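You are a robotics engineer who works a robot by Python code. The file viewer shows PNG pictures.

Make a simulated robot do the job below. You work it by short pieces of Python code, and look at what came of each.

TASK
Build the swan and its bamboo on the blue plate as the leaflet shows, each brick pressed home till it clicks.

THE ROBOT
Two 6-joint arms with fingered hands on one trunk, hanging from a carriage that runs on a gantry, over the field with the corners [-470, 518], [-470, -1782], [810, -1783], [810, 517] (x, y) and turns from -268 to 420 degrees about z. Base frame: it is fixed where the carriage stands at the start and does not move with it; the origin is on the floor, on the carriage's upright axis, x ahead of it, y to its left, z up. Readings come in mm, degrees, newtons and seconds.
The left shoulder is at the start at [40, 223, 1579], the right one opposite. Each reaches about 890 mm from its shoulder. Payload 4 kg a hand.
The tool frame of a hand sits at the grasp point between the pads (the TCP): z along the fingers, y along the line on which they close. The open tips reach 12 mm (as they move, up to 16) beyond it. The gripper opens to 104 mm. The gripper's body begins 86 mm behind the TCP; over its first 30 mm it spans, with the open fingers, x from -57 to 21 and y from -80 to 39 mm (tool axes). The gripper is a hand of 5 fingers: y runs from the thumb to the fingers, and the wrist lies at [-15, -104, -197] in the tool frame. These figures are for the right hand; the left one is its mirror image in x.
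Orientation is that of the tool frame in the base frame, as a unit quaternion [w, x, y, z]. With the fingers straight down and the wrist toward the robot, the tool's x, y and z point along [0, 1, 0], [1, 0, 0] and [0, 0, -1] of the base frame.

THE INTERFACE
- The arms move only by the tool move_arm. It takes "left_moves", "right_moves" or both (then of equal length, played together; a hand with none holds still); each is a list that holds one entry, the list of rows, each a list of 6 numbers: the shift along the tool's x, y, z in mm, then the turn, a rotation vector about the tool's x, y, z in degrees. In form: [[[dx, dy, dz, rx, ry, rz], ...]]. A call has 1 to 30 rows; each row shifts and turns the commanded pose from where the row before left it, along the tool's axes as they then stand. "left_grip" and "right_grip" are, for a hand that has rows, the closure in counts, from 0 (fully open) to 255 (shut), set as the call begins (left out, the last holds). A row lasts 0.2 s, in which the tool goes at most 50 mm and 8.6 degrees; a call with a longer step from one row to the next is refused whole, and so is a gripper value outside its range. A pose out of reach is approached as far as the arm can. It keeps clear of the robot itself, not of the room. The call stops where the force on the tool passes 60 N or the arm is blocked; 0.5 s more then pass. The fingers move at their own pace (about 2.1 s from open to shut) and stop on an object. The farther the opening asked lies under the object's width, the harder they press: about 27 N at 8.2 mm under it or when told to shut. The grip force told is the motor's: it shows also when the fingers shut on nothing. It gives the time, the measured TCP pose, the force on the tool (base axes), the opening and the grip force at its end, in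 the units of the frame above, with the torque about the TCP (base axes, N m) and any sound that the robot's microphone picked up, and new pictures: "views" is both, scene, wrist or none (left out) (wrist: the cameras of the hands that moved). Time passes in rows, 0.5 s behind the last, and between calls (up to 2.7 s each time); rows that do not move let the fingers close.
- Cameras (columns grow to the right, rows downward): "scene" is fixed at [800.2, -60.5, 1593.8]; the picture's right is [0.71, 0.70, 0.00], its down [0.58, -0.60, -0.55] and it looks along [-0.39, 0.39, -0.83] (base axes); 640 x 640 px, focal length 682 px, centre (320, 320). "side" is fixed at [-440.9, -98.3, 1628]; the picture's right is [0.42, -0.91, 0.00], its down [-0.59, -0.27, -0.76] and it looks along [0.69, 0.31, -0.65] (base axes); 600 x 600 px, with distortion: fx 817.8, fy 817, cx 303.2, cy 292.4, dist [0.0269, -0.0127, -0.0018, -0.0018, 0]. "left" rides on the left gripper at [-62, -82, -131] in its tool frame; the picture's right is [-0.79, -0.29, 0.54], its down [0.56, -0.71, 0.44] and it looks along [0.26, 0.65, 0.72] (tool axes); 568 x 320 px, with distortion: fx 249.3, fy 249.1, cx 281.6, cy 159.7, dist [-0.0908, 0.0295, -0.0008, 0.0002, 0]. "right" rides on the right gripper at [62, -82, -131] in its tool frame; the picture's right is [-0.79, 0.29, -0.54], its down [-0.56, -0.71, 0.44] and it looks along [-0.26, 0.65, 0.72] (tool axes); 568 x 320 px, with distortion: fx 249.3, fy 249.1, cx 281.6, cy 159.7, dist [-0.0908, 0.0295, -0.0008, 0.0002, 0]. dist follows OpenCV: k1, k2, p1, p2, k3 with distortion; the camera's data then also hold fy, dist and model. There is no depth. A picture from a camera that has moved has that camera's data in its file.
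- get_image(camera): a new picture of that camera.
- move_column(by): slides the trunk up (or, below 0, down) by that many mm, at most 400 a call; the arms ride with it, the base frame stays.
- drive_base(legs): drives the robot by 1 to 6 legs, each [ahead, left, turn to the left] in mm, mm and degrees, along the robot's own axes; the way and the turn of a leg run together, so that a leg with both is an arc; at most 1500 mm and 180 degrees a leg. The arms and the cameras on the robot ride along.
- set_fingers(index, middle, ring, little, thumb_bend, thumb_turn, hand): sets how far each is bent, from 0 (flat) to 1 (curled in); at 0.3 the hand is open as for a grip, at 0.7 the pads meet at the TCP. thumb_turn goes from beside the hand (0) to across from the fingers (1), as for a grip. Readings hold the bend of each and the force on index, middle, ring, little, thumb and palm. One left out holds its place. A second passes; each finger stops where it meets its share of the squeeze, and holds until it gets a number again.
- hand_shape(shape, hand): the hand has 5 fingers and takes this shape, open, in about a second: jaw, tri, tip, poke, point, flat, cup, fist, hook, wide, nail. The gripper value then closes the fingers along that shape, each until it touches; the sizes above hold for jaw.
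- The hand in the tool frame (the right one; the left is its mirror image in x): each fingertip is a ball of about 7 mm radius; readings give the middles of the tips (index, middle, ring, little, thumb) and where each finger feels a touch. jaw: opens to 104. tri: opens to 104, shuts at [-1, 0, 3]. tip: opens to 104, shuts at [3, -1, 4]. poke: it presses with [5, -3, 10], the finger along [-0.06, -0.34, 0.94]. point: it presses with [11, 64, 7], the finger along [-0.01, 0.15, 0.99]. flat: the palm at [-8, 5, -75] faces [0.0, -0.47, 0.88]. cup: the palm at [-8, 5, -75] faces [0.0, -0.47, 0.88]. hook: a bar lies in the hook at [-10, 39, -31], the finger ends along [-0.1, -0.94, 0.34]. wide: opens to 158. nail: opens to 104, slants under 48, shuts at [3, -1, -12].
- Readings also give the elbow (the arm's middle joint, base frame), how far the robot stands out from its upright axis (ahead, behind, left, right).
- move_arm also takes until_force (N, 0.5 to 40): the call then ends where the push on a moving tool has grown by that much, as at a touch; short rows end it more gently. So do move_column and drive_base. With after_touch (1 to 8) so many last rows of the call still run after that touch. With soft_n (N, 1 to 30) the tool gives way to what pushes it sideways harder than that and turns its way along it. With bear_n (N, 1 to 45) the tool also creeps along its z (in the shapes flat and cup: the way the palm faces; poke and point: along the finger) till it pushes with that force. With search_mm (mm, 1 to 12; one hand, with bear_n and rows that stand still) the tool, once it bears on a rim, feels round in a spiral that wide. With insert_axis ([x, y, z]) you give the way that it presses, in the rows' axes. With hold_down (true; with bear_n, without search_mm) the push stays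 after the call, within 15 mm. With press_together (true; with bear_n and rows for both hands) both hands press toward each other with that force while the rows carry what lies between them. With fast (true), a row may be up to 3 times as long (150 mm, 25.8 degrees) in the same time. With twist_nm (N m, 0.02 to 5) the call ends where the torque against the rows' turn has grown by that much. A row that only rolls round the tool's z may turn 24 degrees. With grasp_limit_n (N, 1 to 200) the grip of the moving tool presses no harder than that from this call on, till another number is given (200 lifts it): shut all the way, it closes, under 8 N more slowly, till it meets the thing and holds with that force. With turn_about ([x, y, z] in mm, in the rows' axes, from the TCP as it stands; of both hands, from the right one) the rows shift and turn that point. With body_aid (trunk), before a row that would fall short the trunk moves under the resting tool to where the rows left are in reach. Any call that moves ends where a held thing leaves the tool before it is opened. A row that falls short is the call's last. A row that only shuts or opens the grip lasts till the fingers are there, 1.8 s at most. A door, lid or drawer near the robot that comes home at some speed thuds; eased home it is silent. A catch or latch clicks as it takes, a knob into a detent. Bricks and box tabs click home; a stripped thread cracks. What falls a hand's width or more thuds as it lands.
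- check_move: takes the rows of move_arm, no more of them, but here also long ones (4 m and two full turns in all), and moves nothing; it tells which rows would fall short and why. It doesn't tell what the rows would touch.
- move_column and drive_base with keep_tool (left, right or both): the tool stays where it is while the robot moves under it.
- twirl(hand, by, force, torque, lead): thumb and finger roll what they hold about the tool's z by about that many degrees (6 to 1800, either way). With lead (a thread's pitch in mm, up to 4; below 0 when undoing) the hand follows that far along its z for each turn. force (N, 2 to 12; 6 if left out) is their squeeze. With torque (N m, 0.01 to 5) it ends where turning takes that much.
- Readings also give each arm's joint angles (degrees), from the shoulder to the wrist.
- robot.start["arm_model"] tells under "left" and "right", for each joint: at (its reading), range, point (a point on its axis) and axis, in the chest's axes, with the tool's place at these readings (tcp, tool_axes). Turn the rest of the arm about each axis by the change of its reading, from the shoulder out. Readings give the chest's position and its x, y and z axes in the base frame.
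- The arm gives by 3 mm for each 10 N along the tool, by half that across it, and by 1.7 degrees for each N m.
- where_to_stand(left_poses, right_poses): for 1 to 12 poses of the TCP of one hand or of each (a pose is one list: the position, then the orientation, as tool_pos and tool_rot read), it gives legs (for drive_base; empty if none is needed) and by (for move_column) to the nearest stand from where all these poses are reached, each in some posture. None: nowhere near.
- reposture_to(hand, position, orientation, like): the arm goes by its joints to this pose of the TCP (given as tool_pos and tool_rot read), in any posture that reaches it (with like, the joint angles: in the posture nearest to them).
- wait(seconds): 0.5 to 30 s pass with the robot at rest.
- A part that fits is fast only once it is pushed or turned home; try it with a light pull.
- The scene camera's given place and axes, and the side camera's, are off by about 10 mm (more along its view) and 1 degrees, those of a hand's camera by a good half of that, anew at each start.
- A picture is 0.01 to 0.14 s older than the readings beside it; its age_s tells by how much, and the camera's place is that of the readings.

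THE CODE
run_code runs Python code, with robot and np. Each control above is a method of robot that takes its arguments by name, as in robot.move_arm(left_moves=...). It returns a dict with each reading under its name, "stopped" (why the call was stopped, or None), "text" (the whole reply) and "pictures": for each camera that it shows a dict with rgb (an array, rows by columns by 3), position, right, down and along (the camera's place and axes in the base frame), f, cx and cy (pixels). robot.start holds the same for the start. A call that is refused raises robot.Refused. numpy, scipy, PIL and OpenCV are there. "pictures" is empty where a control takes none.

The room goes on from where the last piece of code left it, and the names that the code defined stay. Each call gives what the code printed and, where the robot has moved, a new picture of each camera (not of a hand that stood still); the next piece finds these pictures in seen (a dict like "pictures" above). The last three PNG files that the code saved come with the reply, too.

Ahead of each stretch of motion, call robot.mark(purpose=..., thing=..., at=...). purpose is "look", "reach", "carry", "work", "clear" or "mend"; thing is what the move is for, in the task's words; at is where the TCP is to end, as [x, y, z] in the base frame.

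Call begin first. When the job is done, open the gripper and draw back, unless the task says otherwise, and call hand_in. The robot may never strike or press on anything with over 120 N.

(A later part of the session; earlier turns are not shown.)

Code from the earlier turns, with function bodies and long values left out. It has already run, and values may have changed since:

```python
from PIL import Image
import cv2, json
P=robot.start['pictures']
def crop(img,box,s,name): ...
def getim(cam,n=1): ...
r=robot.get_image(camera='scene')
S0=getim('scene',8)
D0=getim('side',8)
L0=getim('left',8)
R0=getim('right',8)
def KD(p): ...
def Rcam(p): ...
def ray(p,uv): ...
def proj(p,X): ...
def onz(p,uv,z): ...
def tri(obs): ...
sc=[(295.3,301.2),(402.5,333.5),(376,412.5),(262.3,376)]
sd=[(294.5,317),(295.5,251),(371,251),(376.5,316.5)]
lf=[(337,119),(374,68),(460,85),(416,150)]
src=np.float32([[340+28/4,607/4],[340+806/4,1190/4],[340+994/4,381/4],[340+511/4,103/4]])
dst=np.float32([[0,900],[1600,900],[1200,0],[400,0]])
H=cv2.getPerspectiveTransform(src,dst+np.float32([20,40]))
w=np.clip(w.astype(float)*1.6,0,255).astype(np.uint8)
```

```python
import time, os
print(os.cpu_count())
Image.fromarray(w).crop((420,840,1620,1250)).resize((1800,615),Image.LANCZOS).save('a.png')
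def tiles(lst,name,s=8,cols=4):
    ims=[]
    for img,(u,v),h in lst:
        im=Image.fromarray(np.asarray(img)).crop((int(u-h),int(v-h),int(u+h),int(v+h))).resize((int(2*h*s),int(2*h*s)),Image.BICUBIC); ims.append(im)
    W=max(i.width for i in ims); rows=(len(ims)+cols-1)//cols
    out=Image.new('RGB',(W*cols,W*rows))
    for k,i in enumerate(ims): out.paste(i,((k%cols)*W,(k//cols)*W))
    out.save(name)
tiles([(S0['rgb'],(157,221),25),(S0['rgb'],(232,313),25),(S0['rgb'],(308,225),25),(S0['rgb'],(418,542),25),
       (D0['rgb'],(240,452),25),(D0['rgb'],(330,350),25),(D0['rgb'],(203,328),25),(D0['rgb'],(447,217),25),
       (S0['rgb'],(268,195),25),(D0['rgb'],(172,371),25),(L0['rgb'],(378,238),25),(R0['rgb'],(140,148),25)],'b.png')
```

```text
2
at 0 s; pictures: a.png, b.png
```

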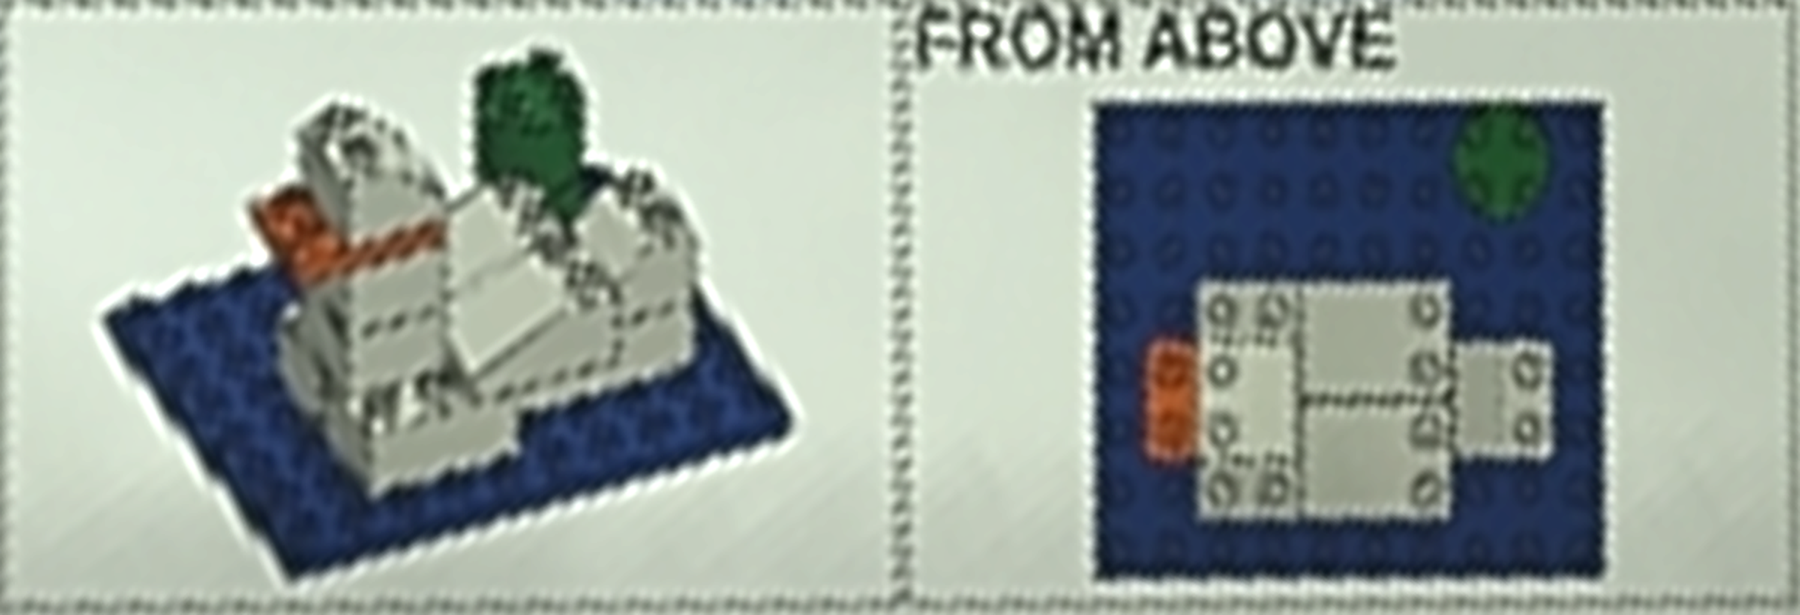

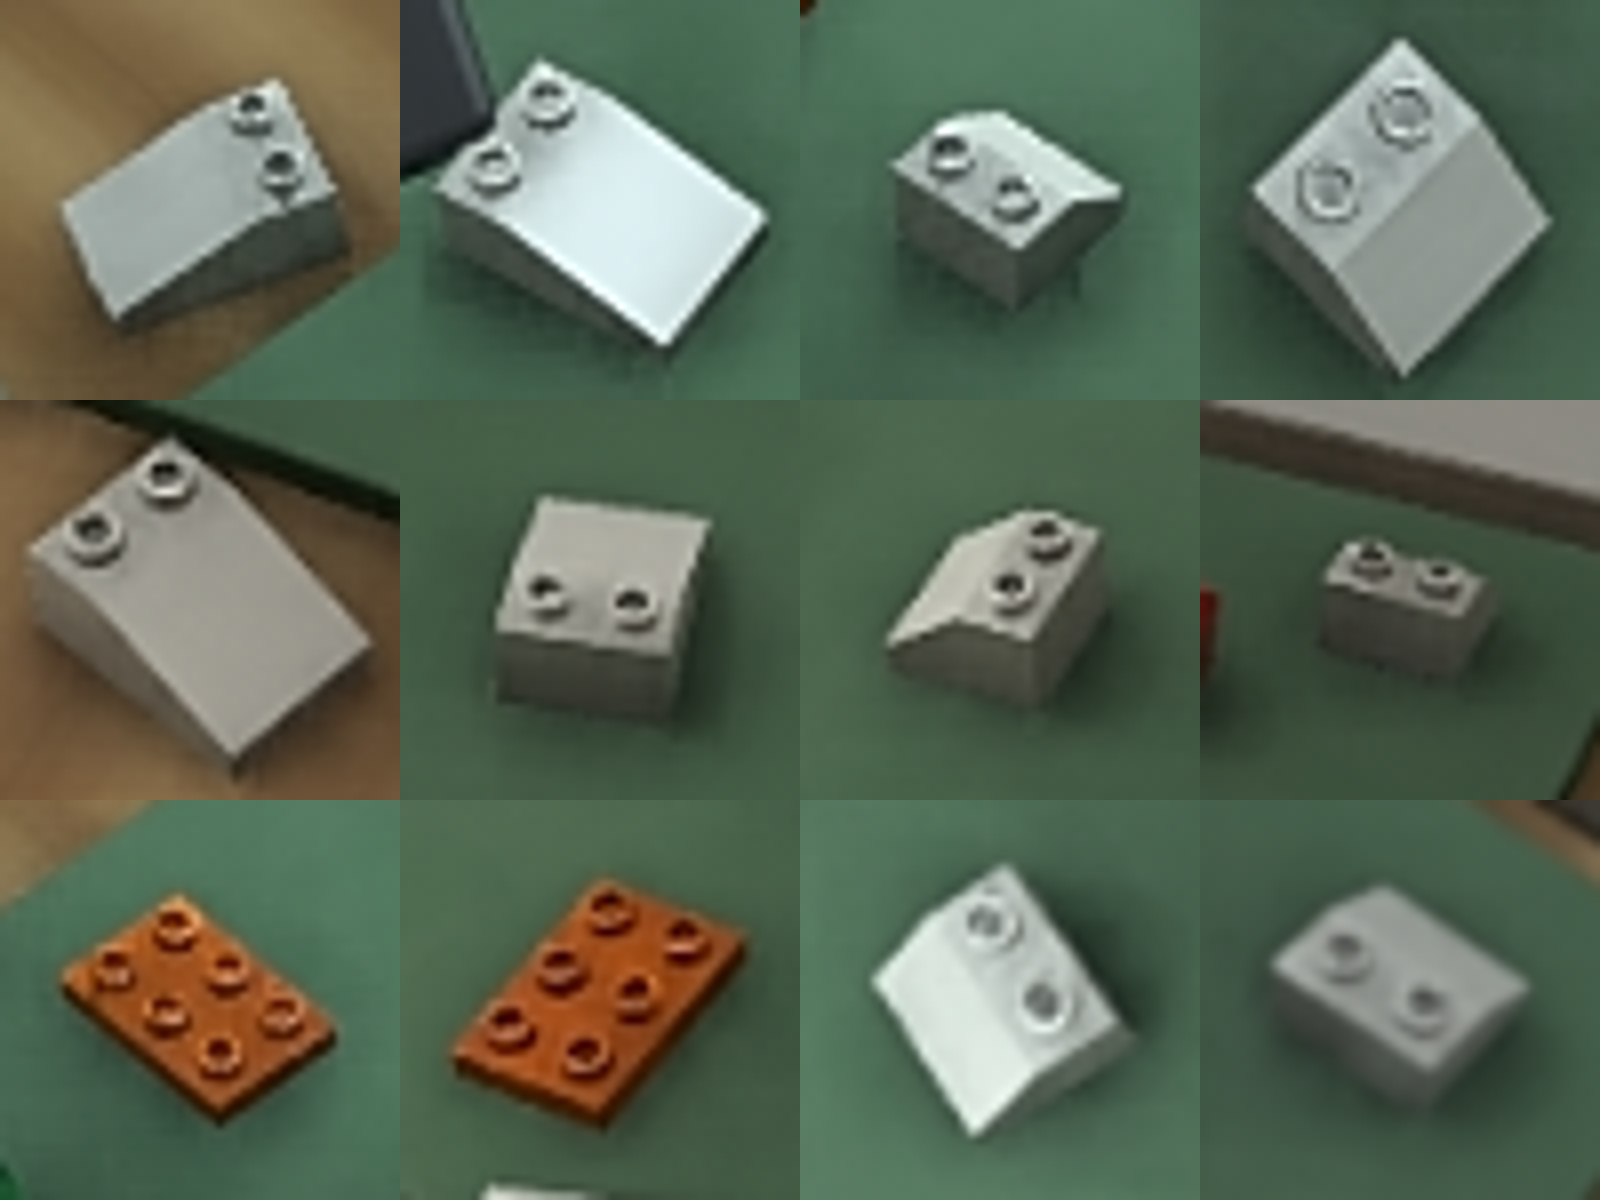

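```python
src=r'''
import numpy as np, cv2
from PIL import Image, ImageDraw
from scipy.spatial.transform import Rotation as Rot
from scipy.optimize import least_squares
from scipy.ndimage import map_coordinates, gaussian_filter
PITCH=16.0; BH=19.2; SR=4.7; SH=4.5; HR=2.9
def T_(p=(0,0,0),R=None):
    T=np.eye(4); T[:3,3]=p
    if R is not None: T[:3,:3]=R
    return T
def Rz(a): return Rot.from_euler('z',a,degrees=True).as_matrix()
def Txy(x,y,z,a): return T_((x,y,z),Rz(a))
def ap(T,X): return np.asarray(X,float)@T[:3,:3].T+T[:3,3]
def inv(T): return T_(-T[:3,:3].T@T[:3,3],T[:3,:3].T)
def dT(v): return T_(v[:3],Rot.from_rotvec(np.radians(v[3:6])).as_matrix())
def vT(T): return np.r_[T[:3,3],np.degrees(Rot.from_matrix(T[:3,:3]).as_rotvec())]
def q2R(q): return Rot.from_quat([q[1],q[2],q[3],q[0]]).as_matrix()
def R2q(R):
    q=Rot.from_matrix(R).as_quat(); return [float(q[3]),float(q[0]),float(q[1]),float(q[2])]
def yaw(T): return np.degrees(np.arctan2(T[1,0],T[0,0]))
class Part:
    # origin: bottom centre. slopes: studs at +x end
    def __init__(s,nx,ny,h=BH,kind='box',lip=4.0,gap=0.1,step=2.0,studs=True,holes=True):
        s.nx,s.ny,s.h,s.kind=nx,ny,h,kind
        a=nx*PITCH/2-gap; b=ny*PITCH/2-gap; s.a,s.b=a,b
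        P=[];Tn=[];N1=[];N2=[];K=[]
        def seg(p,q,n1,n2,k):
            p=np.array(p,float);q=np.array(q,float);L=np.linalg.norm(q-p)
            m=max(1,int((L-2)/step)); 
            for t in (np.linspace(1.5/L,1-1.5/L,m) if m>1 else [0.5]):
                P.append(p+(q-p)*t);Tn.append((q-p)/L);N1.append(n1);N2.append(n2);K.append(k)
        s.planes=[]
        if kind!='round':
            prof=[(-a,0),(a,0),(a,h),(-a,h)] if kind=='box' else [(-a,0),(a,0),(a,h),(a-PITCH+gap,h),(-a,lip)]
            n=len(prof); nr=[]
            for i in range(n):
                d=np.subtract(prof[(i+1)%n],prof[i]); d=d/np.linalg.norm(d); nr.append(np.array([d[1],0,-d[0]]))
                s.planes.append(np.r_[nr[-1],nr[-1][0]*prof[i][0]+nr[-1][2]*prof[i][1]])
            s.planes+= [np.array([0,1,0,b]),np.array([0,-1,0,b])]
            for i in range(n):
                p,q=prof[i],prof[(i+1)%n]
                for sg in (1,-1): seg((p[0],sg*b,p[1]),(q[0],sg*b,q[1]),nr[i],(0,sg,0),1 if i==0 else 0)
                seg((p[0],-b,p[1]),(p[0],b,p[1]),nr[i],nr[i-1],1 if p[1]==0 else 0)
        else:
            for t in np.linspace(0,2*np.pi,48,endpoint=False):
                c,n_=np.cos(t),np.sin(t)
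                P.append((a*c,a*n_,h));Tn.append((-n_,c,0));N1.append((0,0,1));N2.append((c,n_,0));K.append(0)
                P.append((a*c,a*n_,0));Tn.append((-n_,c,0));N1.append((0,0,-1));N2.append((c,n_,0));K.append(1)
            for t in np.linspace(0,2*np.pi,24,endpoint=False): s.planes.append(np.array([np.cos(t),np.sin(t),0,a*0.99]))
            s.planes+=[np.array([0,0,1,h]),np.array([0,0,-1,0])]
        s.planes=np.array(s.planes,float)
        s.studs=np.array([((i-(nx-1)/2)*PITCH,(j-(ny-1)/2)*PITCH,h) for i in range(nx) for j in range(ny) if kind!='slope' or i==nx-1])
        if studs:
            for c0 in s.studs:
                for t in np.linspace(0,2*np.pi,10,endpoint=False):
                    c,n_=np.cos(t),np.sin(t)
                    P.append(c0+(SR*c,SR*n_,SH));Tn.append((-n_,c,0));N1.append((0,0,1));N2.append((c,n_,0));K.append(2)
                    if holes: P.append(c0+(HR*c,HR*n_,SH));Tn.append((-n_,c,0));N1.append((0,0,1));N2.append((0,0,1));K.append(3)
        s.P,s.Tn,s.N1,s.N2,s.K=map(lambda x:np.array(x,float),(P,Tn,N1,N2,K))
    def blocks(s,X,C,grow=0.0,eps=0.4):
        # X,C local; True where the segment X->C passes through the solid or a stud
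        D=C-X; L=np.linalg.norm(D,axis=1); D=D/L[:,None]
        n=s.planes[:,:3]; d=s.planes[:,3]+grow
        den=D@n.T; num=d-X@n.T
        with np.errstate(divide='ignore',invalid='ignore'):
            t=num/den
        t0=np.max(np.where(den<0,t,-1e9),1); t1=np.min(np.where(den>0,t,1e9),1)
        out=(t1-np.maximum(t0,0)>eps)
        for z in (s.h+SH-0.3,s.h+SH*0.5,s.h+0.8):
            t=(z-X[:,2])/D[:,2]; Q=X+D*t[:,None]
            dd=np.min(np.linalg.norm(Q[:,None,:2]-s.studs[None,:,:2],axis=2),1)
            out|=(t>0.5)&(dd<SR+0.6+grow)
        return out
def KD(p):
    return np.array([[p['f'],0,p['cx']],[0,p.get('fy',p['f']),p['cy']],[0,0,1.]]),np.array(p.get('dist',np.zeros(5)),float)
def Tcam(p):
    R=np.array([p['right'],p['down'],p['along']]).T
    u,s,vt=np.linalg.svd(R); return T_(p['position'],u@vt)
def prj(p,Xc):
    K,d=KD(p); Xc=np.asarray(Xc,float).reshape(-1,3)
    x=Xc[:,0]/Xc[:,2]; y=Xc[:,1]/Xc[:,2]; r2=x*x+y*y
    k=1+d[0]*r2+d[1]*r2*r2+d[4]*r2**3
    xd=x*k+2*d[2]*x*y+d[3]*(r2+2*x*x); yd=y*k+d[2]*(r2+2*y*y)+2*d[3]*x*y
    return np.c_[K[0,0]*xd+K[0,2],K[1,1]*yd+K[1,2]]
def rayc(p,uv):
    K,d=KD(p)
    n=cv2.undistortPointsIter(np.array(uv,float).reshape(-1,1,2),K,d,None,None,(3,50,1e-9)).reshape(-1,2)
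    v=np.c_[n,np.ones(len(n))]; return v/np.linalg.norm(v,axis=1)[:,None]
def hitz(p,Tc,uv,z):
    v=rayc(p,uv)@Tc[:3,:3].T; return Tc[:3,3]+v*((z-Tc[2,3])/v[:,2])[:,None]
def visible(p,Tc,part,T,others=(),kinds=(0,1,2,3)):
    C=ap(inv(T),Tc[:3,3]); V=C-part.P; V/=np.linalg.norm(V,axis=1)[:,None]
    ok=(((V*part.N1).sum(1)>0.05)|((V*part.N2).sum(1)>0.05))&np.isin(part.K,kinds)
    idx=np.where(ok)[0]
    idx=idx[~part.blocks(part.P[idx],C)]
    for o,To in others:
        if len(idx)==0: break
        M=inv(To)@T
        idx=idx[~o.blocks(ap(M,part.P[idx]),ap(M,C),eps=0.8)]
    Xc=ap(inv(Tc)@T,part.P[idx]); uv=prj(p,Xc); h,w=p['rgb'].shape[:2]
    k=(Xc[:,2]>20)&(uv[:,0]>3)&(uv[:,0]<w-4)&(uv[:,1]>3)&(uv[:,1]<h-4)&(np.hypot(Xc[:,0],Xc[:,1])<1.7*Xc[:,2])
    idx=idx[k]; uv=uv[k]
    if p.get('mask') is not None:
        idx=idx[p['mask'][np.round(uv[:,1]).astype(int),np.round(uv[:,0]).astype(int)]==0]
    return idx
def match(p,Tc,part,T,k,others=(),kinds=(0,1,2,3),thr=3.0):
    idx=visible(p,Tc,part,T,others,kinds)
    if len(idx)==0: return None
    M=inv(Tc)@T; uv=prj(p,ap(M,part.P[idx])); t=prj(p,ap(M,part.P[idx]+0.2*part.Tn[idx]))-uv
    t/=np.linalg.norm(t,axis=1)[:,None]+1e-12; n=np.c_[-t[:,1],t[:,0]]
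    if 'g' not in p:
        im=p.get('f32',p['rgb']).astype(np.float32)
        p['g']=[[gaussian_filter(im[:,:,c],0.7,order=o) for o in ((0,1),(1,0))] for c in range(3)]
    s=np.arange(-k-0.25,k+0.26,0.125); Q=uv[:,None,:]+s[None,:,None]*n[:,None,:]
    G=0
    if 'gs' not in p:
        from scipy.ndimage import spline_filter
        p['gs']=[[spline_filter(a,3) for a in b] for b in p['g']]
    for c in range(3):
        gx,gy=[map_coordinates(a,[Q[...,1],Q[...,0]],order=3,prefilter=False,mode='nearest') for a in p['gs'][c]]
        G=G+(gx*n[:,0:1]+gy*n[:,1:2])**2
    G=np.sqrt(G/3)
    pk=np.zeros_like(G,bool); pk[:,1:-1]=(G[:,1:-1]>G[:,:-2])&(G[:,1:-1]>=G[:,2:])
    sc=np.where(pk,G*np.exp(-0.5*(s/(0.8*k))**2)[None],0); j=sc.argmax(1); r=np.arange(len(j))
    g=G[r,j]; ok=(sc[r,j]>0)&(g>thr)
    wt=np.minimum(1,g/12.)*np.where(part.K[idx]==1,0.6,np.where(part.K[idx]>=2,0.5,1.0))
    return dict(X=part.P[idx][ok],q=Q[r,j][ok],n=n[ok],w=wt[ok],K=part.K[idx][ok],off=s[j][ok],nall=len(idx))
def resid(p,Tc,T,m):
    return ((prj(p,ap(inv(Tc)@T,m['X']))-m['q'])*m['n']).sum(1)*m['w']
def overlay(p,Tc,objs,box=None,s=4,name=None,gain=1.0,col=(255,0,0),pts=None,rad=0.8):
    h,w=p['rgb'].shape[:2]
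    if box is None: box=(0,0,w,h)
    box=[int(b) for b in box]
    im=Image.fromarray(np.clip(p['rgb']*float(gain),0,255).astype(np.uint8)).crop(box); im=im.resize((int(im.width*s),int(im.height*s)),Image.BICUBIC)
    d=ImageDraw.Draw(im)
    for i,(o,T) in enumerate(objs):
        idx=visible(p,Tc,o,T,[x for j,x in enumerate(objs) if j!=i],(0,1,2))
        for u,v in (prj(p,ap(inv(Tc)@T,o.P[idx]))+0.5-box[:2])*s: d.ellipse([u-rad,v-rad,u+rad,v+rad],fill=col)
    if pts is not None:
        for u,v in (prj(p,ap(inv(Tc),pts))+0.5-box[:2])*s: d.ellipse([u-3,v-3,u+3,v+3],fill=(255,255,0))
    if name: im.save(name)
    return im
def around(p,Tc,X,h):
    u,v=prj(p,ap(inv(Tc),np.array(X,float).reshape(1,3)))[0]; return (u-h,v-h,u+h,v+h)
def sheet(ims,name,cols=4):
    W=max(i.width for i in ims);H=max(i.height for i in ims); rows=(len(ims)+cols-1)//cols
    out=Image.new('RGB',(W*min(cols,len(ims)),H*rows))
    for k,i in enumerate(ims): out.paste(i,((k%cols)*W,(k//cols)*H))
    out.save(name)
'''
open('vis.py','w').write(src); exec(src)
# hand-picked stud-top centres (pixel-edge coordinates of the enlargements -> index coordinates)
def cS(pts,o,s): return np.array(pts,float)/s+np.array(o)-0.5
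obsP={}
# plate corners (top), order: (-x,+y),(+x,+y),(+x,-y),(-x,-y)
pc=np.array([[-80,64],[80,64],[80,-64],[-80,-64.]])
obsP['S']=cS([(181,84),(612,215),(504,531),(48,384)],(250,280),4)
obsP['D']=cS([(544,481),(544,270),(793,268),(816,481)],(130,170),3.3)
obsP['L']=cS([(1040,377),(842,296),(935,169),(1151,212)],(0,0),2.5)
V={'S':S0,'D':D0,'L':L0,'R':R0}
# other tie points: brick top centres at stud-top height
tie={'C':{'S':cS([(892,676)],(250,280),4),'D':cS([(805,100)],(130,170),3.3),'L':cS([(822,122)],(0,0),2.5),'R':np.array([[34,96.]])},
     'red':{'S':cS([(671,812)],(250,280),4),'D':cS([(935,156)],(130,170),3.3),'L':cS([(908,74)],(0,0),2.5),'R':np.array([[84,143.]])},
     'n1':{'S':cS([(232,782)],(250,280),4),'D':cS([(1033,306)],(130,170),3.3),'L':cS([(1073,49)],(0,0),2.5),'R':np.array([[89.5,245.]])},
     'a':{'S':cS([(584,967)],(90,150),4),'D':cS([(908,480)],(130,170),3.3),'L':cS([(1217,149)],(0,0),2.5)},
     'g1':{'S':cS([(450,436)],(90,150),4),'D':cS([(508,694)],(130,170),3.3),'L':cS([(1340,520)],(0,0),2.5)},
     'g2':{'S':cS([(583,278)],(90,150),4),'D':cS([(307,668)],(130,170),3.3),'L':cS([(1189,662)],(0,0),2.5)}}
cams=['S','D','L','R']; sig={'S':[7,7,12,.6,.6,.6],'D':[7,7,12,.6,.6,.6],'L':[3.5,3.5,5,.4,.4,.4],'R':[3.5,3.5,5,.4,.4,.4]}
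def f(x):
    r=[];TC={c:Tcam(V[c])@dT(x[6*i:6*i+6]) for i,c in enumerate(cams)}
    for i,c in enumerate(cams): r+=list(x[6*i:6*i+6]/sig[c])
    px,py,pz,pa=x[24:28]
    for c in obsP: r+=list((prj(V[c],ap(inv(TC[c])@Txy(px,py,pz+4,pa),np.c_[pc,np.zeros(4)]))-obsP[c]).ravel()/0.6)
    for k,n in enumerate(tie):
        for c in tie[n]: r+=list((prj(V[c],ap(inv(TC[c]),[[x[28+2*k],x[29+2*k],pz+23.7]]))-tie[n][c]).ravel()/0.6)
    return np.array(r)
x0=np.r_[np.zeros(24),483,280,790,24,np.concatenate([hitz(S0,Tcam(S0),tie[n]['S'],814)[0,:2] for n in tie])]
s=least_squares(f,x0); np.set_printoptions(suppress=True,precision=2,linewidth=160)
print(s.x[:24].reshape(4,6),s.x[24:],s.fun[24:]*0.6)
cov=np.linalg.inv(s.jac.T@s.jac); print(np.sqrt(np.diag(cov))[24:28])
xb=s.x
```

```text
[[ 0.1   9.74  7.   -0.97 -0.29 -0.08]
 [-1.92 -2.88 -5.85 -0.42  0.08 -0.25]
 [ 0.96  5.2  -8.4  -0.32  0.11 -0.49]
 [ 2.32 -4.04  6.28 -0.11  0.67  0.67]] [491.34 274.26 769.62  25.14 711.21 291.21 691.53 209.94 592.28 125.13 446.26 138.81 249.88 247.72 227.31 331.85] [ 0.34  1.14  0.36  0.08  0.39  0.73 -0.17  0.98 -0.24  0.92 -0.19  0.42  0.01  0.91  0.16  0.73 -0.49  0.37  0.26  0.67  0.36  0.76 -0.46  1.01 -0.33 -0.98
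  0.02 -0.64 -0.36 -0.04  0.68  0.05 -0.37 -0.06  0.14 -0.45  0.1  -0.86 -0.39 -0.43  0.18 -0.09  0.02 -0.39  0.08 -0.73 -0.2   0.21 -0.1  -0.47  0.08 -0.31
 -0.01 -0.44 -0.   -0.5   0.07 -0.58  0.23 -0.11 -0.24 -0.68 -0.09 -0.56  0.2  -0.29]
[3.   2.77 3.43 0.28]
at 0 s; pictures: none, as the robot has not moved
```

```python
TC={c:Tcam(V[c])@dT(xb[6*i:6*i+6]) for i,c in enumerate(cams)}
ZM=769.6
def from2(p,Tc,a,b,z):
    A=hitz(p,Tc,a,z)[0];B=hitz(p,Tc,b,z)[0]; return (A+B)/2,np.degrees(np.arctan2(*(B-A)[[1,0]]))
def sp(u,v,o): return cS([(u,v)],o,4)
o1=(90,150);o2=(250,280)
def mid(a,b): return ((a[0]+b[0])/2,(a[1]+b[1])/2)
parts={'plate':Part(10,8,4.0,step=4,holes=False),'b23':Part(3,2),'b24':Part(4,2),'b22':Part(2,2),'s23':Part(3,2,kind='slope'),'s22':Part(2,2,kind='slope'),'or':Part(3,2,6.0),'rd':Part(2,2,kind='round')}
OB={}
def addbox(n,k,a,b,o,z0,p=S0,c='S',s=4):
    m,ang=from2(p,TC[c],cS([a],o,s),cS([b],o,s),z0+parts[k].h+SH); OB[n]=[k,np.array([m[0],m[1],z0,ang])]
def addslope(n,k,a,b,o,z0):
    # a->b = local +y
    m,ang=from2(S0,TC['S'],sp(*a,o),sp(*b,o),z0+BH+SH); ang-=90
    d=(parts[k].nx-1)*8; OB[n]=[k,np.array([m[0]-d*np.cos(np.radians(ang)),m[1]-d*np.sin(np.radians(ang)),z0,ang])]
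OB['plate']=['plate',np.array([491.3,274.3,ZM,25.1])]
addbox('b23a','b23',mid((528,972),(554,1009)),mid((616,924),(641,960)),o1,ZM)
addbox('b23b','b23',mid((478,146),(508,149)),mid((527,101),(556,104)),o1,ZM-3)
addbox('b24','b24',mid((832,618),(876,600)),mid((907,754),(954,736)),o2,ZM)
addbox('red','b22',mid((633,811),(669,775)),mid((674,849),(709,812)),o2,ZM)
addbox('b22a','b22',mid((194,781),(234,745)),mid((231,818),(270,781)),o2,ZM)
addbox('b22b','b22',mid((528,949),(533,980)),mid((570,945),(574,978)),(130,170),ZM-3,D0,'D',3.3)
addbox('or','or',mid((668,164),(699,142)),mid((722,206),(753,187)),o1,ZM)
addbox('g1','rd',mid((433,417),(424,449)),mid((476,420),(468,454)),o1,ZM)
addbox('g2','rd',mid((560,264),(564,296)),mid((601,259),(606,292)),o1,ZM)
addslope('s23a','s23',(542,600),(515,633),o1,ZM)
addslope('s23b','s23',(308,267),(293,237),o1,ZM-3)
addslope('s22a','s22',(673,1003),(637,1042),o2,ZM)
addslope('s22b','s22',(846,275),(879,298),o1,ZM)
for n in OB: print(n,OB[n])
def objs(): return [(parts[k],Txy(*x)) for k,x in OB.values()]
overlay(S0,TC['S'],objs(),(90,150,520,580),3.5,'a.png')
overlay(L0,TC['L'],objs(),(300,0,568,320),4,'b.png')
```

```text
plate ['plate', array([491.3, 274.3, 769.6,  25.1])]
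b23a ['b23', array([446.83, 138.89, 769.6 ,  77.31])]
b23b ['b23', array([148.18, 367.29, 766.6 ,  99.17])]
b24 ['b24', array([712.21, 290.41, 769.6 , -23.01])]
red ['b22', array([691.87, 210.31, 769.6 ,  -1.18])]
b22a ['b22', array([592.06, 125.11, 769.6 ,  -1.08])]
b22b ['b22', array([132.66, 172.86, 766.6 , -60.1 ])]
or ['or', array([214.73, 408.81, 769.6 ,  -1.45])]
g1 ['rd', array([250.29, 247.49, 769.6 ,  37.99])]
g2 ['rd', array([228.42, 331.24, 769.6 ,  52.65])]
s23a ['s23', array([ 346.6 ,  218.96,  769.6 , -166.43])]
s23b ['s23', array([134.12, 250.28, 766.6 ,  71.3 ])]
s22a ['s22', array([ 736.78,  159.58,  769.6 , -180.59])]
s22b ['s22', array([306.82, 410.56, 769.6 , -87.44])]
at 0 s; pictures: a.png, b.png
```

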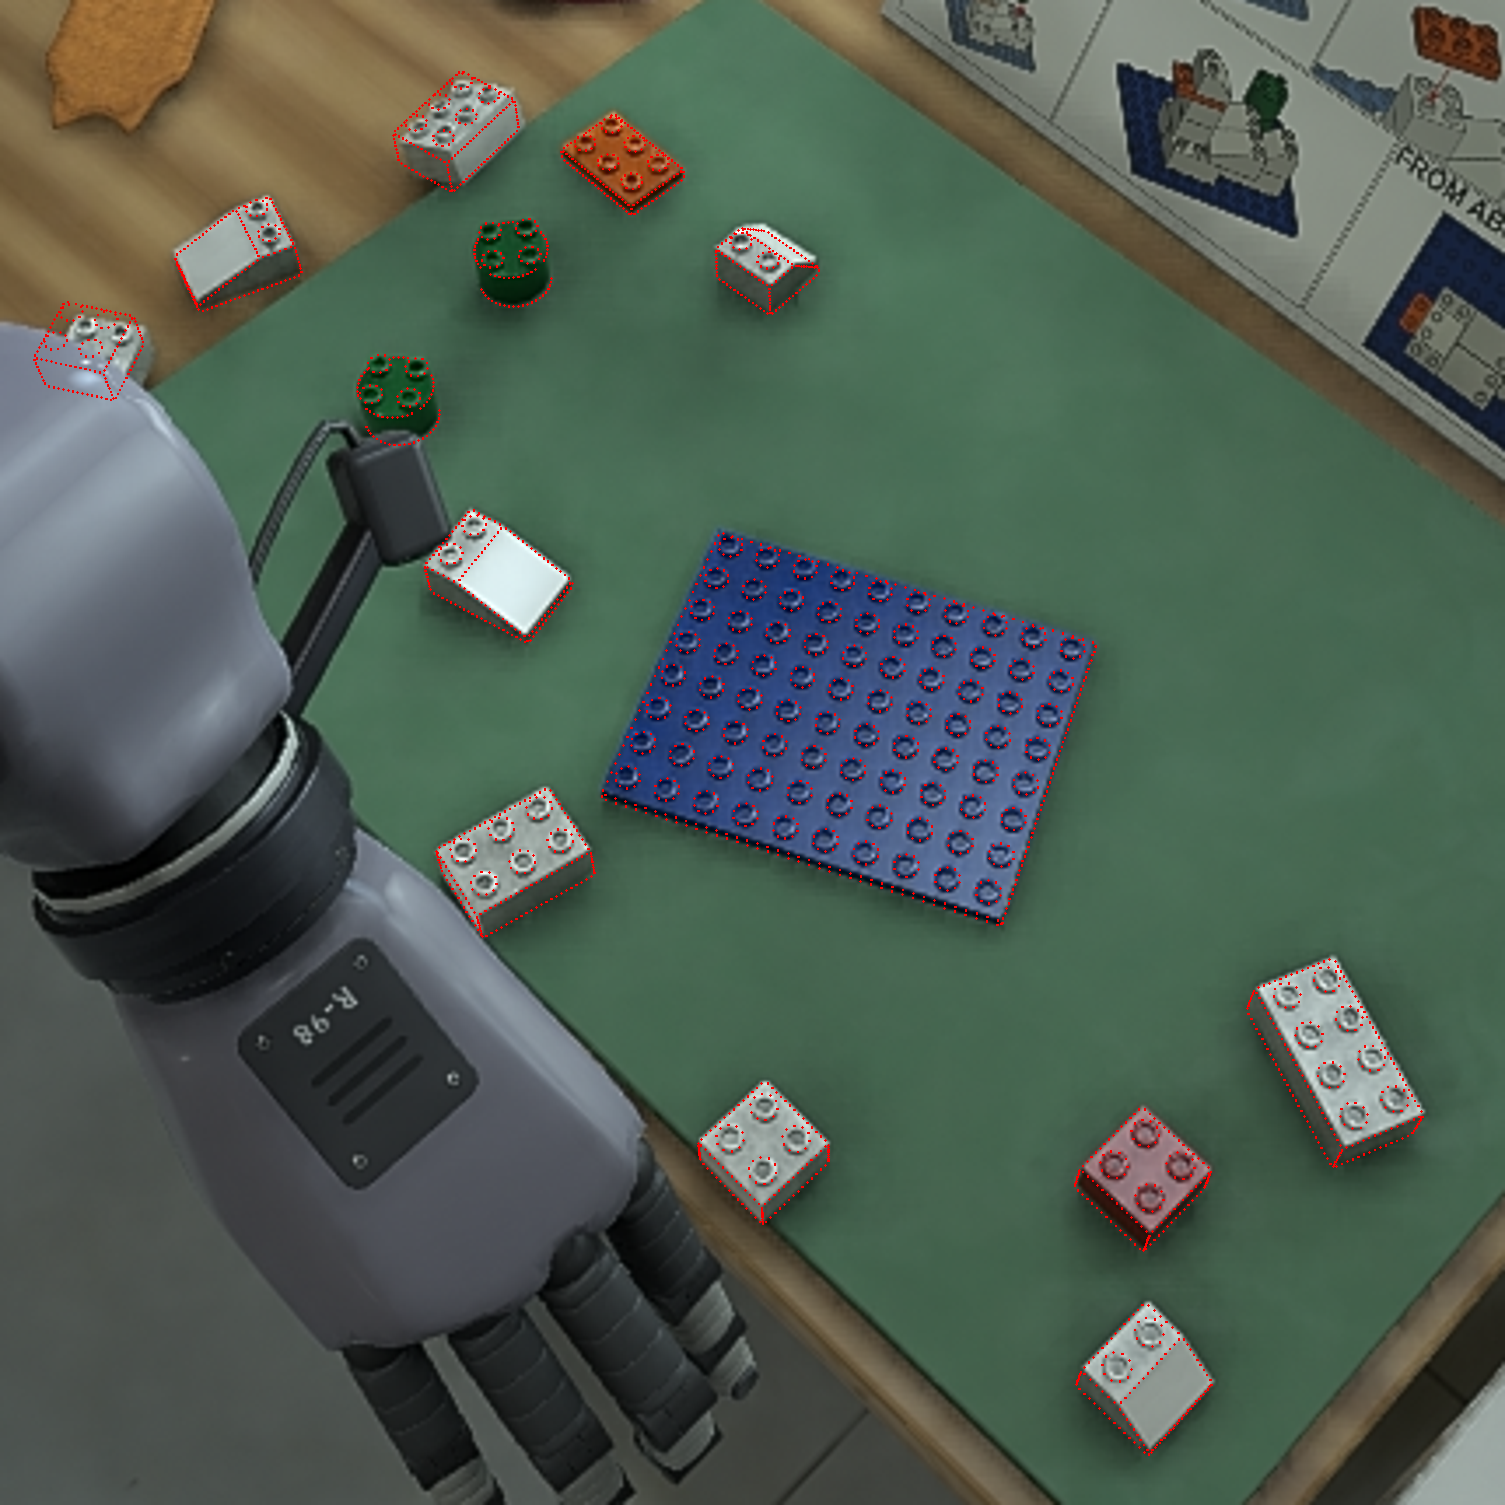

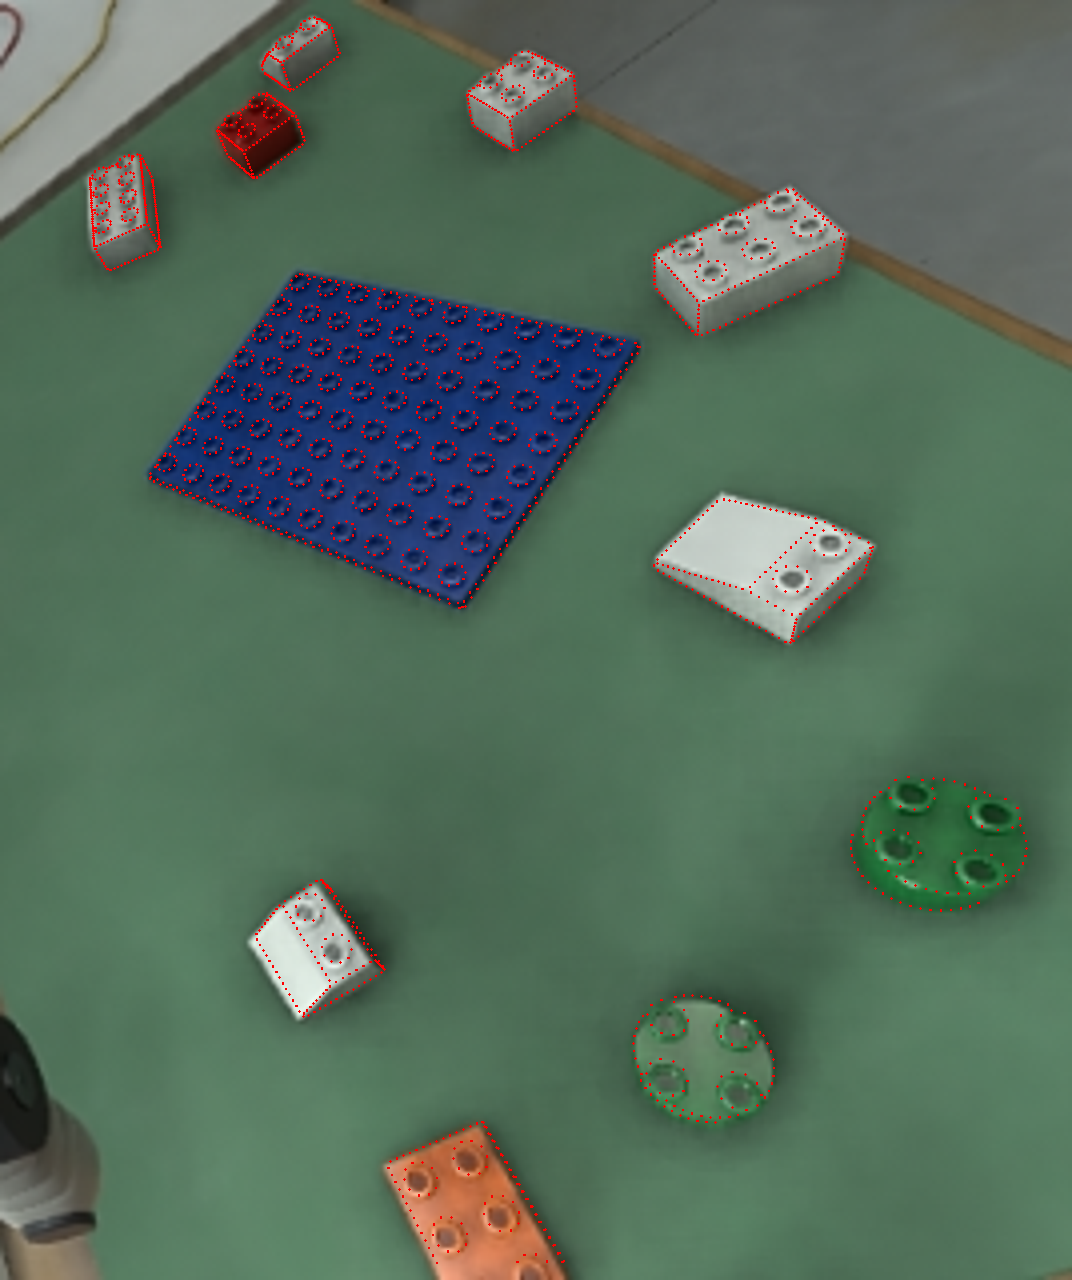

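```python
OB['b22b'][1][:2]+= [8,-1]
mk=np.zeros((640,640),np.uint8); cv2.fillPoly(mk,[np.array([(60,235),(110,243),(135,262),(160,285),(185,268),(212,270),(221,300),(205,312),(180,360),(200,390),(228,420),(60,420)])],1); S0['mask']=mk
mk=np.zeros((320,568),np.uint8); mk[:,:325]=1; L0['mask']=mk
mk=np.zeros((320,568),np.uint8); mk[:,230:]=1; R0['mask']=mk
names=list(OB); offmat={'b23b','b22b','s23b'}
xc=xb[:24].copy(); zz=np.array([ZM,ZM-3]); shp=np.zeros(5)
def deform(k,X,shp):
    X=X.copy()
    if k=='plate': X[:,2]+=shp[0]*np.clip(X[:,2]/4,0,1)
    elif k=='or': X[:,2]+=shp[1]*np.clip(X[:,2]/6,0,1)
    else:
        if k in('s23','s22'):
            a=parts[k].a; fr=np.clip((a-16-X[:,0])/(2*a-16),0,1); X[:,2]+=shp[2 if k=='s23' else 3]*fr*(X[:,2]>0.5)
        X[:,2]+=shp[4]*np.clip(X[:,2]/19.2,0,1)
    return X
for it,k in enumerate([3,2,1.5,1.2]):
    TC={c:Tcam(V[c])@dT(xc[6*i:6*i+6]) for i,c in enumerate(cams)}
    M=[]
    for c in cams:
        for n in names:
            m=match(V[c],TC[c],parts[OB[n][0]],Txy(*OB[n][1]),k if n!='b22b' or it>0 else 4,kinds=(0,1,3) if n!='plate' else (0,1))
            if m is not None and len(m['X'])>5: M.append((c,n,m))
    def f(x):
        r=[x[6*i:6*i+6]/sig[c]*0.5 for i,c in enumerate(cams)]
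        TC={c:Tcam(V[c])@dT(x[6*i:6*i+6]) for i,c in enumerate(cams)}
        for c,n,m in M:
            j=31+3*names.index(n); m2=dict(m); m2['X']=deform(OB[n][0],m['X'],x[26:31])
            r.append(resid(V[c],TC[c],Txy(x[j],x[j+1],x[25 if n in offmat else 24],x[j+2]),m2)*0.5)
        return np.concatenate(r)
    x0=np.r_[xc,zz,shp,np.concatenate([OB[n][1][[0,1,3]] for n in names])]
    s=least_squares(f,x0,loss='soft_l1',f_scale=0.3,max_nfev=15)
    xc=s.x[:24];zz=s.x[24:26];shp=s.x[26:31]
    for i,n in enumerate(names): OB[n][1]=np.array([*s.x[31+3*i:33+3*i],zz[int(n in offmat)],s.x[33+3*i]])
    print(it,np.std(s.fun[24:])*2,zz,shp)
print(xc.reshape(4,6))
for n in OB: print(n,OB[n])
TC={c:Tcam(V[c])@dT(xc[6*i:6*i+6]) for i,c in enumerate(cams)}
overlay(D0,TC['D'],objs(),(130,170,490,500),4,'a.png')
```

```text
0 0.6823140156108486 [770.3  765.54] [-0.09 -1.89  1.88  1.71 -1.48]
1 0.45991056239915046 [770.26 765.72] [ 0.54 -1.57  1.75  1.76 -1.33]
2 0.37442958202887244 [770.28 766.46] [ 0.97 -0.89  1.95  1.92 -1.  ]
3 0.31053299714155086 [770.34 767.05] [ 1.4  -0.31  2.17  2.24 -0.75]
[[ -4.55   5.3    4.83  -1.15   0.18  -0.1 ]
 [  0.42  -1.68  -5.01  -0.28  -0.15   0.07]
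 [  0.18   5.56  -7.43  -0.23  -0.14  -0.25]
 [  0.53 -10.12   7.77  -0.61   0.47   0.37]]
plate ['plate', array([491.77, 277.2 , 770.34,  25.06])]
b23a ['b23', array([446.79, 142.03, 770.34,  78.74])]
b23b ['b23', array([152.16, 373.12, 767.05, 104.6 ])]
b24 ['b24', array([713.73, 294.64, 770.34, -23.11])]
red ['b22', array([693.03, 213.66, 770.34,  -1.12])]
b22a ['b22', array([592.38, 128.04, 770.34,  -1.92])]
b22b ['b22', array([140.54, 177.08, 767.05, -71.6 ])]
or ['or', array([215.79, 413.33, 770.34,  -2.1 ])]
g1 ['rd', array([250.95, 250.92, 770.34,  37.65])]
g2 ['rd', array([228.92, 334.93, 770.34,  54.36])]
s23a ['s23', array([ 347.39,  222.03,  770.34, -166.45])]
s23b ['s23', array([134.94, 254.3 , 767.05,  71.38])]
s22a ['s22', array([ 738.04,  162.27,  770.34, -182.39])]
s22b ['s22', array([307.28, 415.35, 770.34, -85.25])]
at 0 s; pictures: a.png
```

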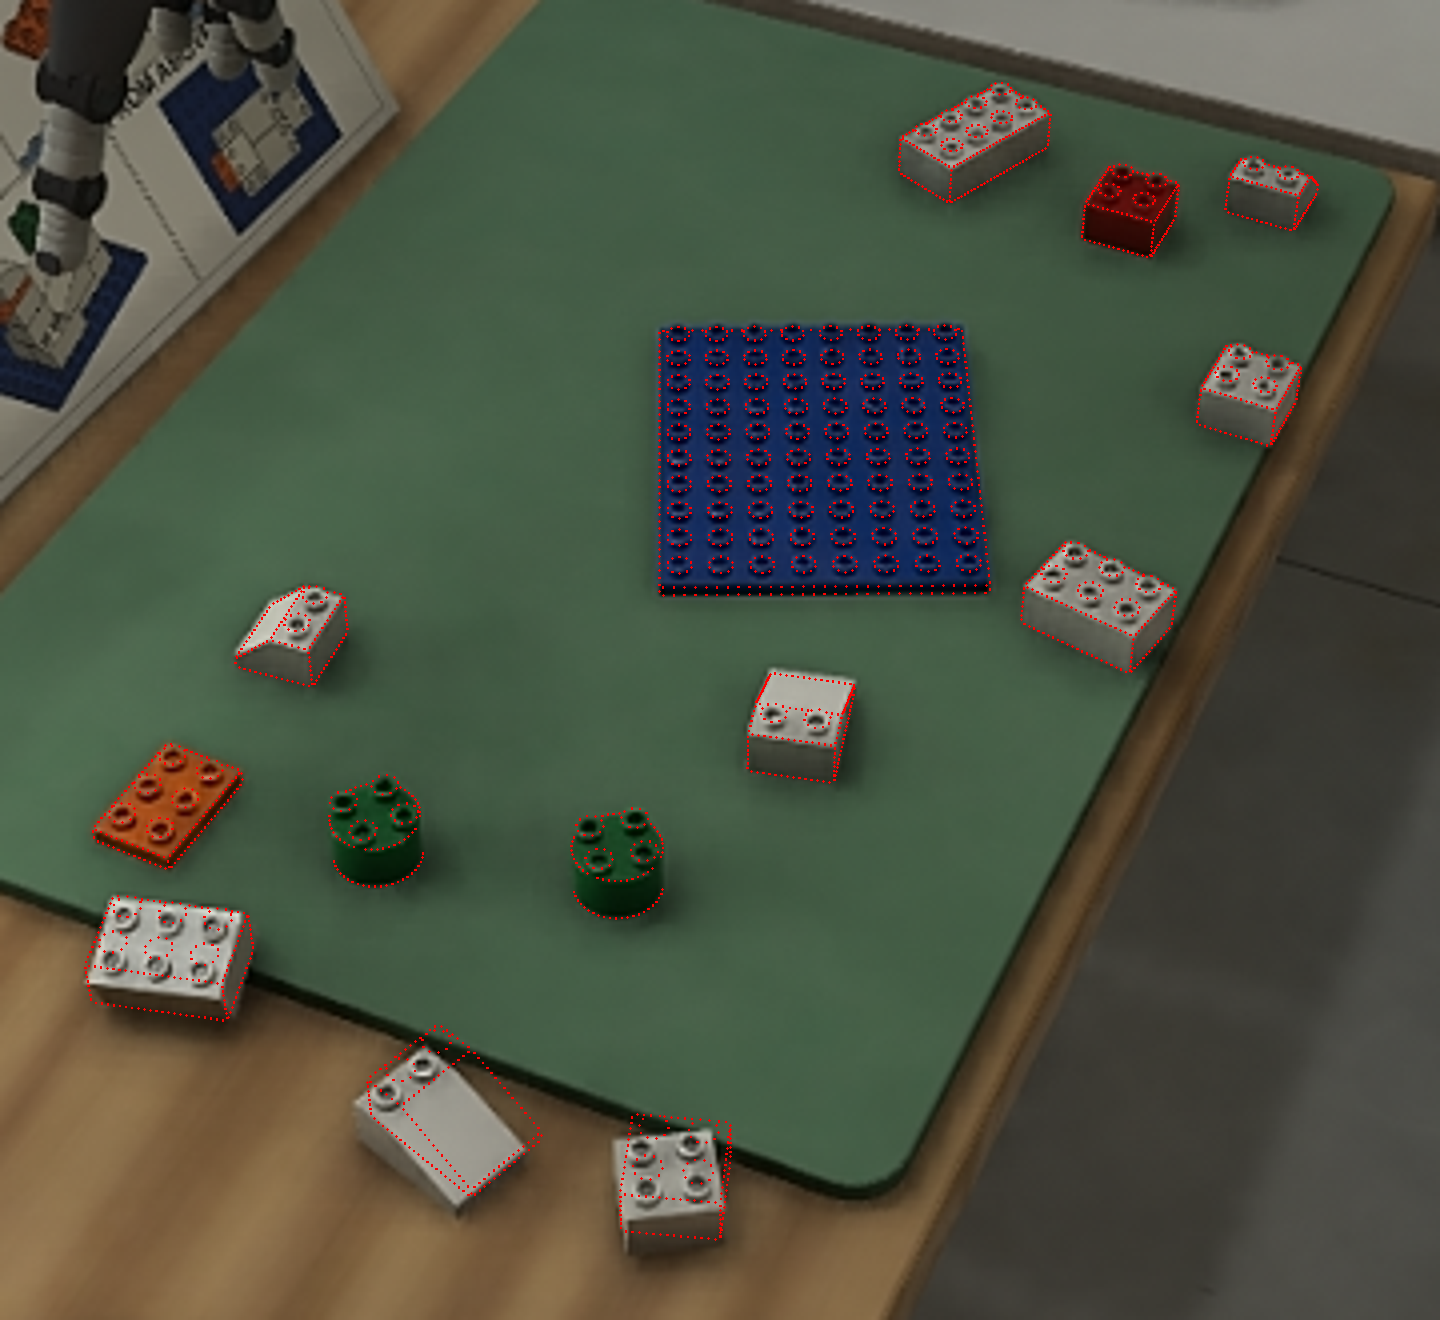

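```python
parts['plate']=Part(10,8,6.4,step=4,holes=False); parts['or']=Part(3,2,6.4); parts['s23']=Part(3,2,kind='slope',lip=6.4); parts['s22']=Part(2,2,kind='slope',lip=6.4)
def tri2(obs):
    A=np.zeros((3,3));b=np.zeros(3)
    for p,Tc,uv in obs:
        v=(rayc(p,uv)@Tc[:3,:3].T)[0]; Mm=np.eye(3)-np.outer(v,v); A+=Mm; b+=Mm@Tc[:3,3]
    return np.linalg.solve(A,b)
od=(130,170)
for nm,a,b in [('s23b',(293,237),(386,1093)),('s23b',(308,267),(422,1065)),('b22b',(97,373),(640,1153)),('b22b',(138,381),(640,1153)),
   ('b23b',(527,101),(111,961)),('b23b',(556,104),(124,915)),('b23b',(478,146),(201,970)),('b23b',(508,149),(211,926))]:
    print(nm,tri2([(S0,TC['S'],sp(*a,o1)),(D0,TC['D'],cS([b],od,4))]))
def fitobj(part,T,views,ks=(3,2,1.5),dof=(0,1,5),others=(),kinds=(0,1,3),prior=None,verbose=False):
    # views: list of (picture,Tcam). dof: indices into [x,y,z,rx,ry,rz] (axes of the parent frame, about the part's origin)
    T0=T.copy(); x=np.zeros(len(dof))
    def mkT(x):
        v=np.zeros(6); v[list(dof)]=x
        return T_(T0[:3,3]+v[:3],Rot.from_rotvec(np.radians(v[3:])).as_matrix()@T0[:3,:3])
    for k in ks:
        T=mkT(x); Ms=[(p,Tc,match(p,Tc,part,T,k,others,kinds)) for p,Tc in views]; Ms=[m for m in Ms if m[2] is not None and len(m[2]['X'])]
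        def f(x):
            T=mkT(x); r=[resid(p,Tc,T,m) for p,Tc,m in Ms]
            r.append(x/np.array(prior if prior is not None else [50]*len(x)))
            return np.concatenate(r)
        s=least_squares(f,x,loss='soft_l1',f_scale=0.4); x=s.x
    sd=np.sqrt(np.diag(np.linalg.inv(s.jac.T@s.jac)))*0.6
    if verbose: print('  d',x,'sd',sd,'rms %.2f'%np.sqrt(np.mean(s.fun**2)),[(len(m['X']),m['nall']) for _,_,m in Ms])
    return mkT(x)
```

```text
s23b [127.06 274.9  783.32]
s23b [142.56 269.85 782.61]
b22b [133.36 182.55 791.25]
b22b [140.6  189.87 781.78]
b23b [137.54 386.26 783.86]
b23b [152.39 389.6  790.38]
b23b [144.61 354.87 786.86]
b23b [158.87 359.02 792.5 ]
at 0 s; pictures: none, as the robot has not moved
```

```python
def kabsch(A,B):
    a=A.mean(0);b=B.mean(0);u,s,vt=np.linalg.svd((B-b).T@(A-a)); R=u@np.diag([1,1,np.linalg.det(u@vt)])@vt; return T_(b-R@a,R)
vw=[(S0,TC['S']),(D0,TC['D'])]
PO={n:Txy(*x) for n,(k,x) in OB.items()}; KIND={n:k for n,(k,x) in OB.items()}
A=np.array([[16,8,23.7],[16,-8,23.7],[-16,8,23.7],[-16,-8,23.7]])
B=np.array([[137.54,386.26,783.86],[152.39,389.6,790.38],[144.61,354.87,786.86],[158.87,359.02,792.5]])
PO['b23b']=fitobj(parts['b23'],kabsch(A,B),vw,ks=(2.5,2,1.5,1.2),dof=range(6),verbose=True)
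PO['s23b']=fitobj(parts['s23'],Txy(129.7,257.3,760,71.5),vw,ks=(2.5,2,1.5,1.2),dof=range(6),verbose=True)
PO['b22b']=fitobj(parts['b22'],Txy(130,180,760,-60),vw,ks=(3,2.5,2,1.5,1.2),dof=range(6),verbose=True)
for n in offmat: print(n,PO[n][:3,3],yaw(PO[n]),PO[n][:3,2])
ims=[]
for n in ['b23b','s23b','b22b']:
    for p,Tc in vw: ims.append(overlay(p,Tc,[(parts[KIND[n]],PO[n])],around(p,Tc,PO[n][:3,3]+[0,0,10],30),9,rad=1.2))
sheet(ims[0::2]+ims[1::2],'a.png',3)
```

```text
d [-1.49 -0.05  0.15 -0.3   3.09 -0.62] sd [0.24 0.18 0.15 0.41 0.62 0.35] rms 0.23 [(168, 172), (188, 192)]
  d [-0.03 -0.38 -0.09 -0.76  0.54 -0.31] sd [0.17 0.16 0.15 0.59 0.56 0.38] rms 0.20 [(143, 151), (136, 152)]
  d [  9.01  -2.47  -0.24  -3.56 -17.48  -4.94] sd [0.5  0.48 0.37 1.54 1.43 1.13] rms 0.39 [(52, 54), (106, 148)]
s23b [129.67 256.92 759.91] 71.18905861843157 [0.01 0.01 1.  ]
b22b [139.01 177.53 759.76] -66.35576306825499 [-0.3   0.07  0.95]
b23b [155.96 372.56 766.67] 101.98840508325907 [-0.33  0.    0.94]
at 0 s; pictures: a.png
```

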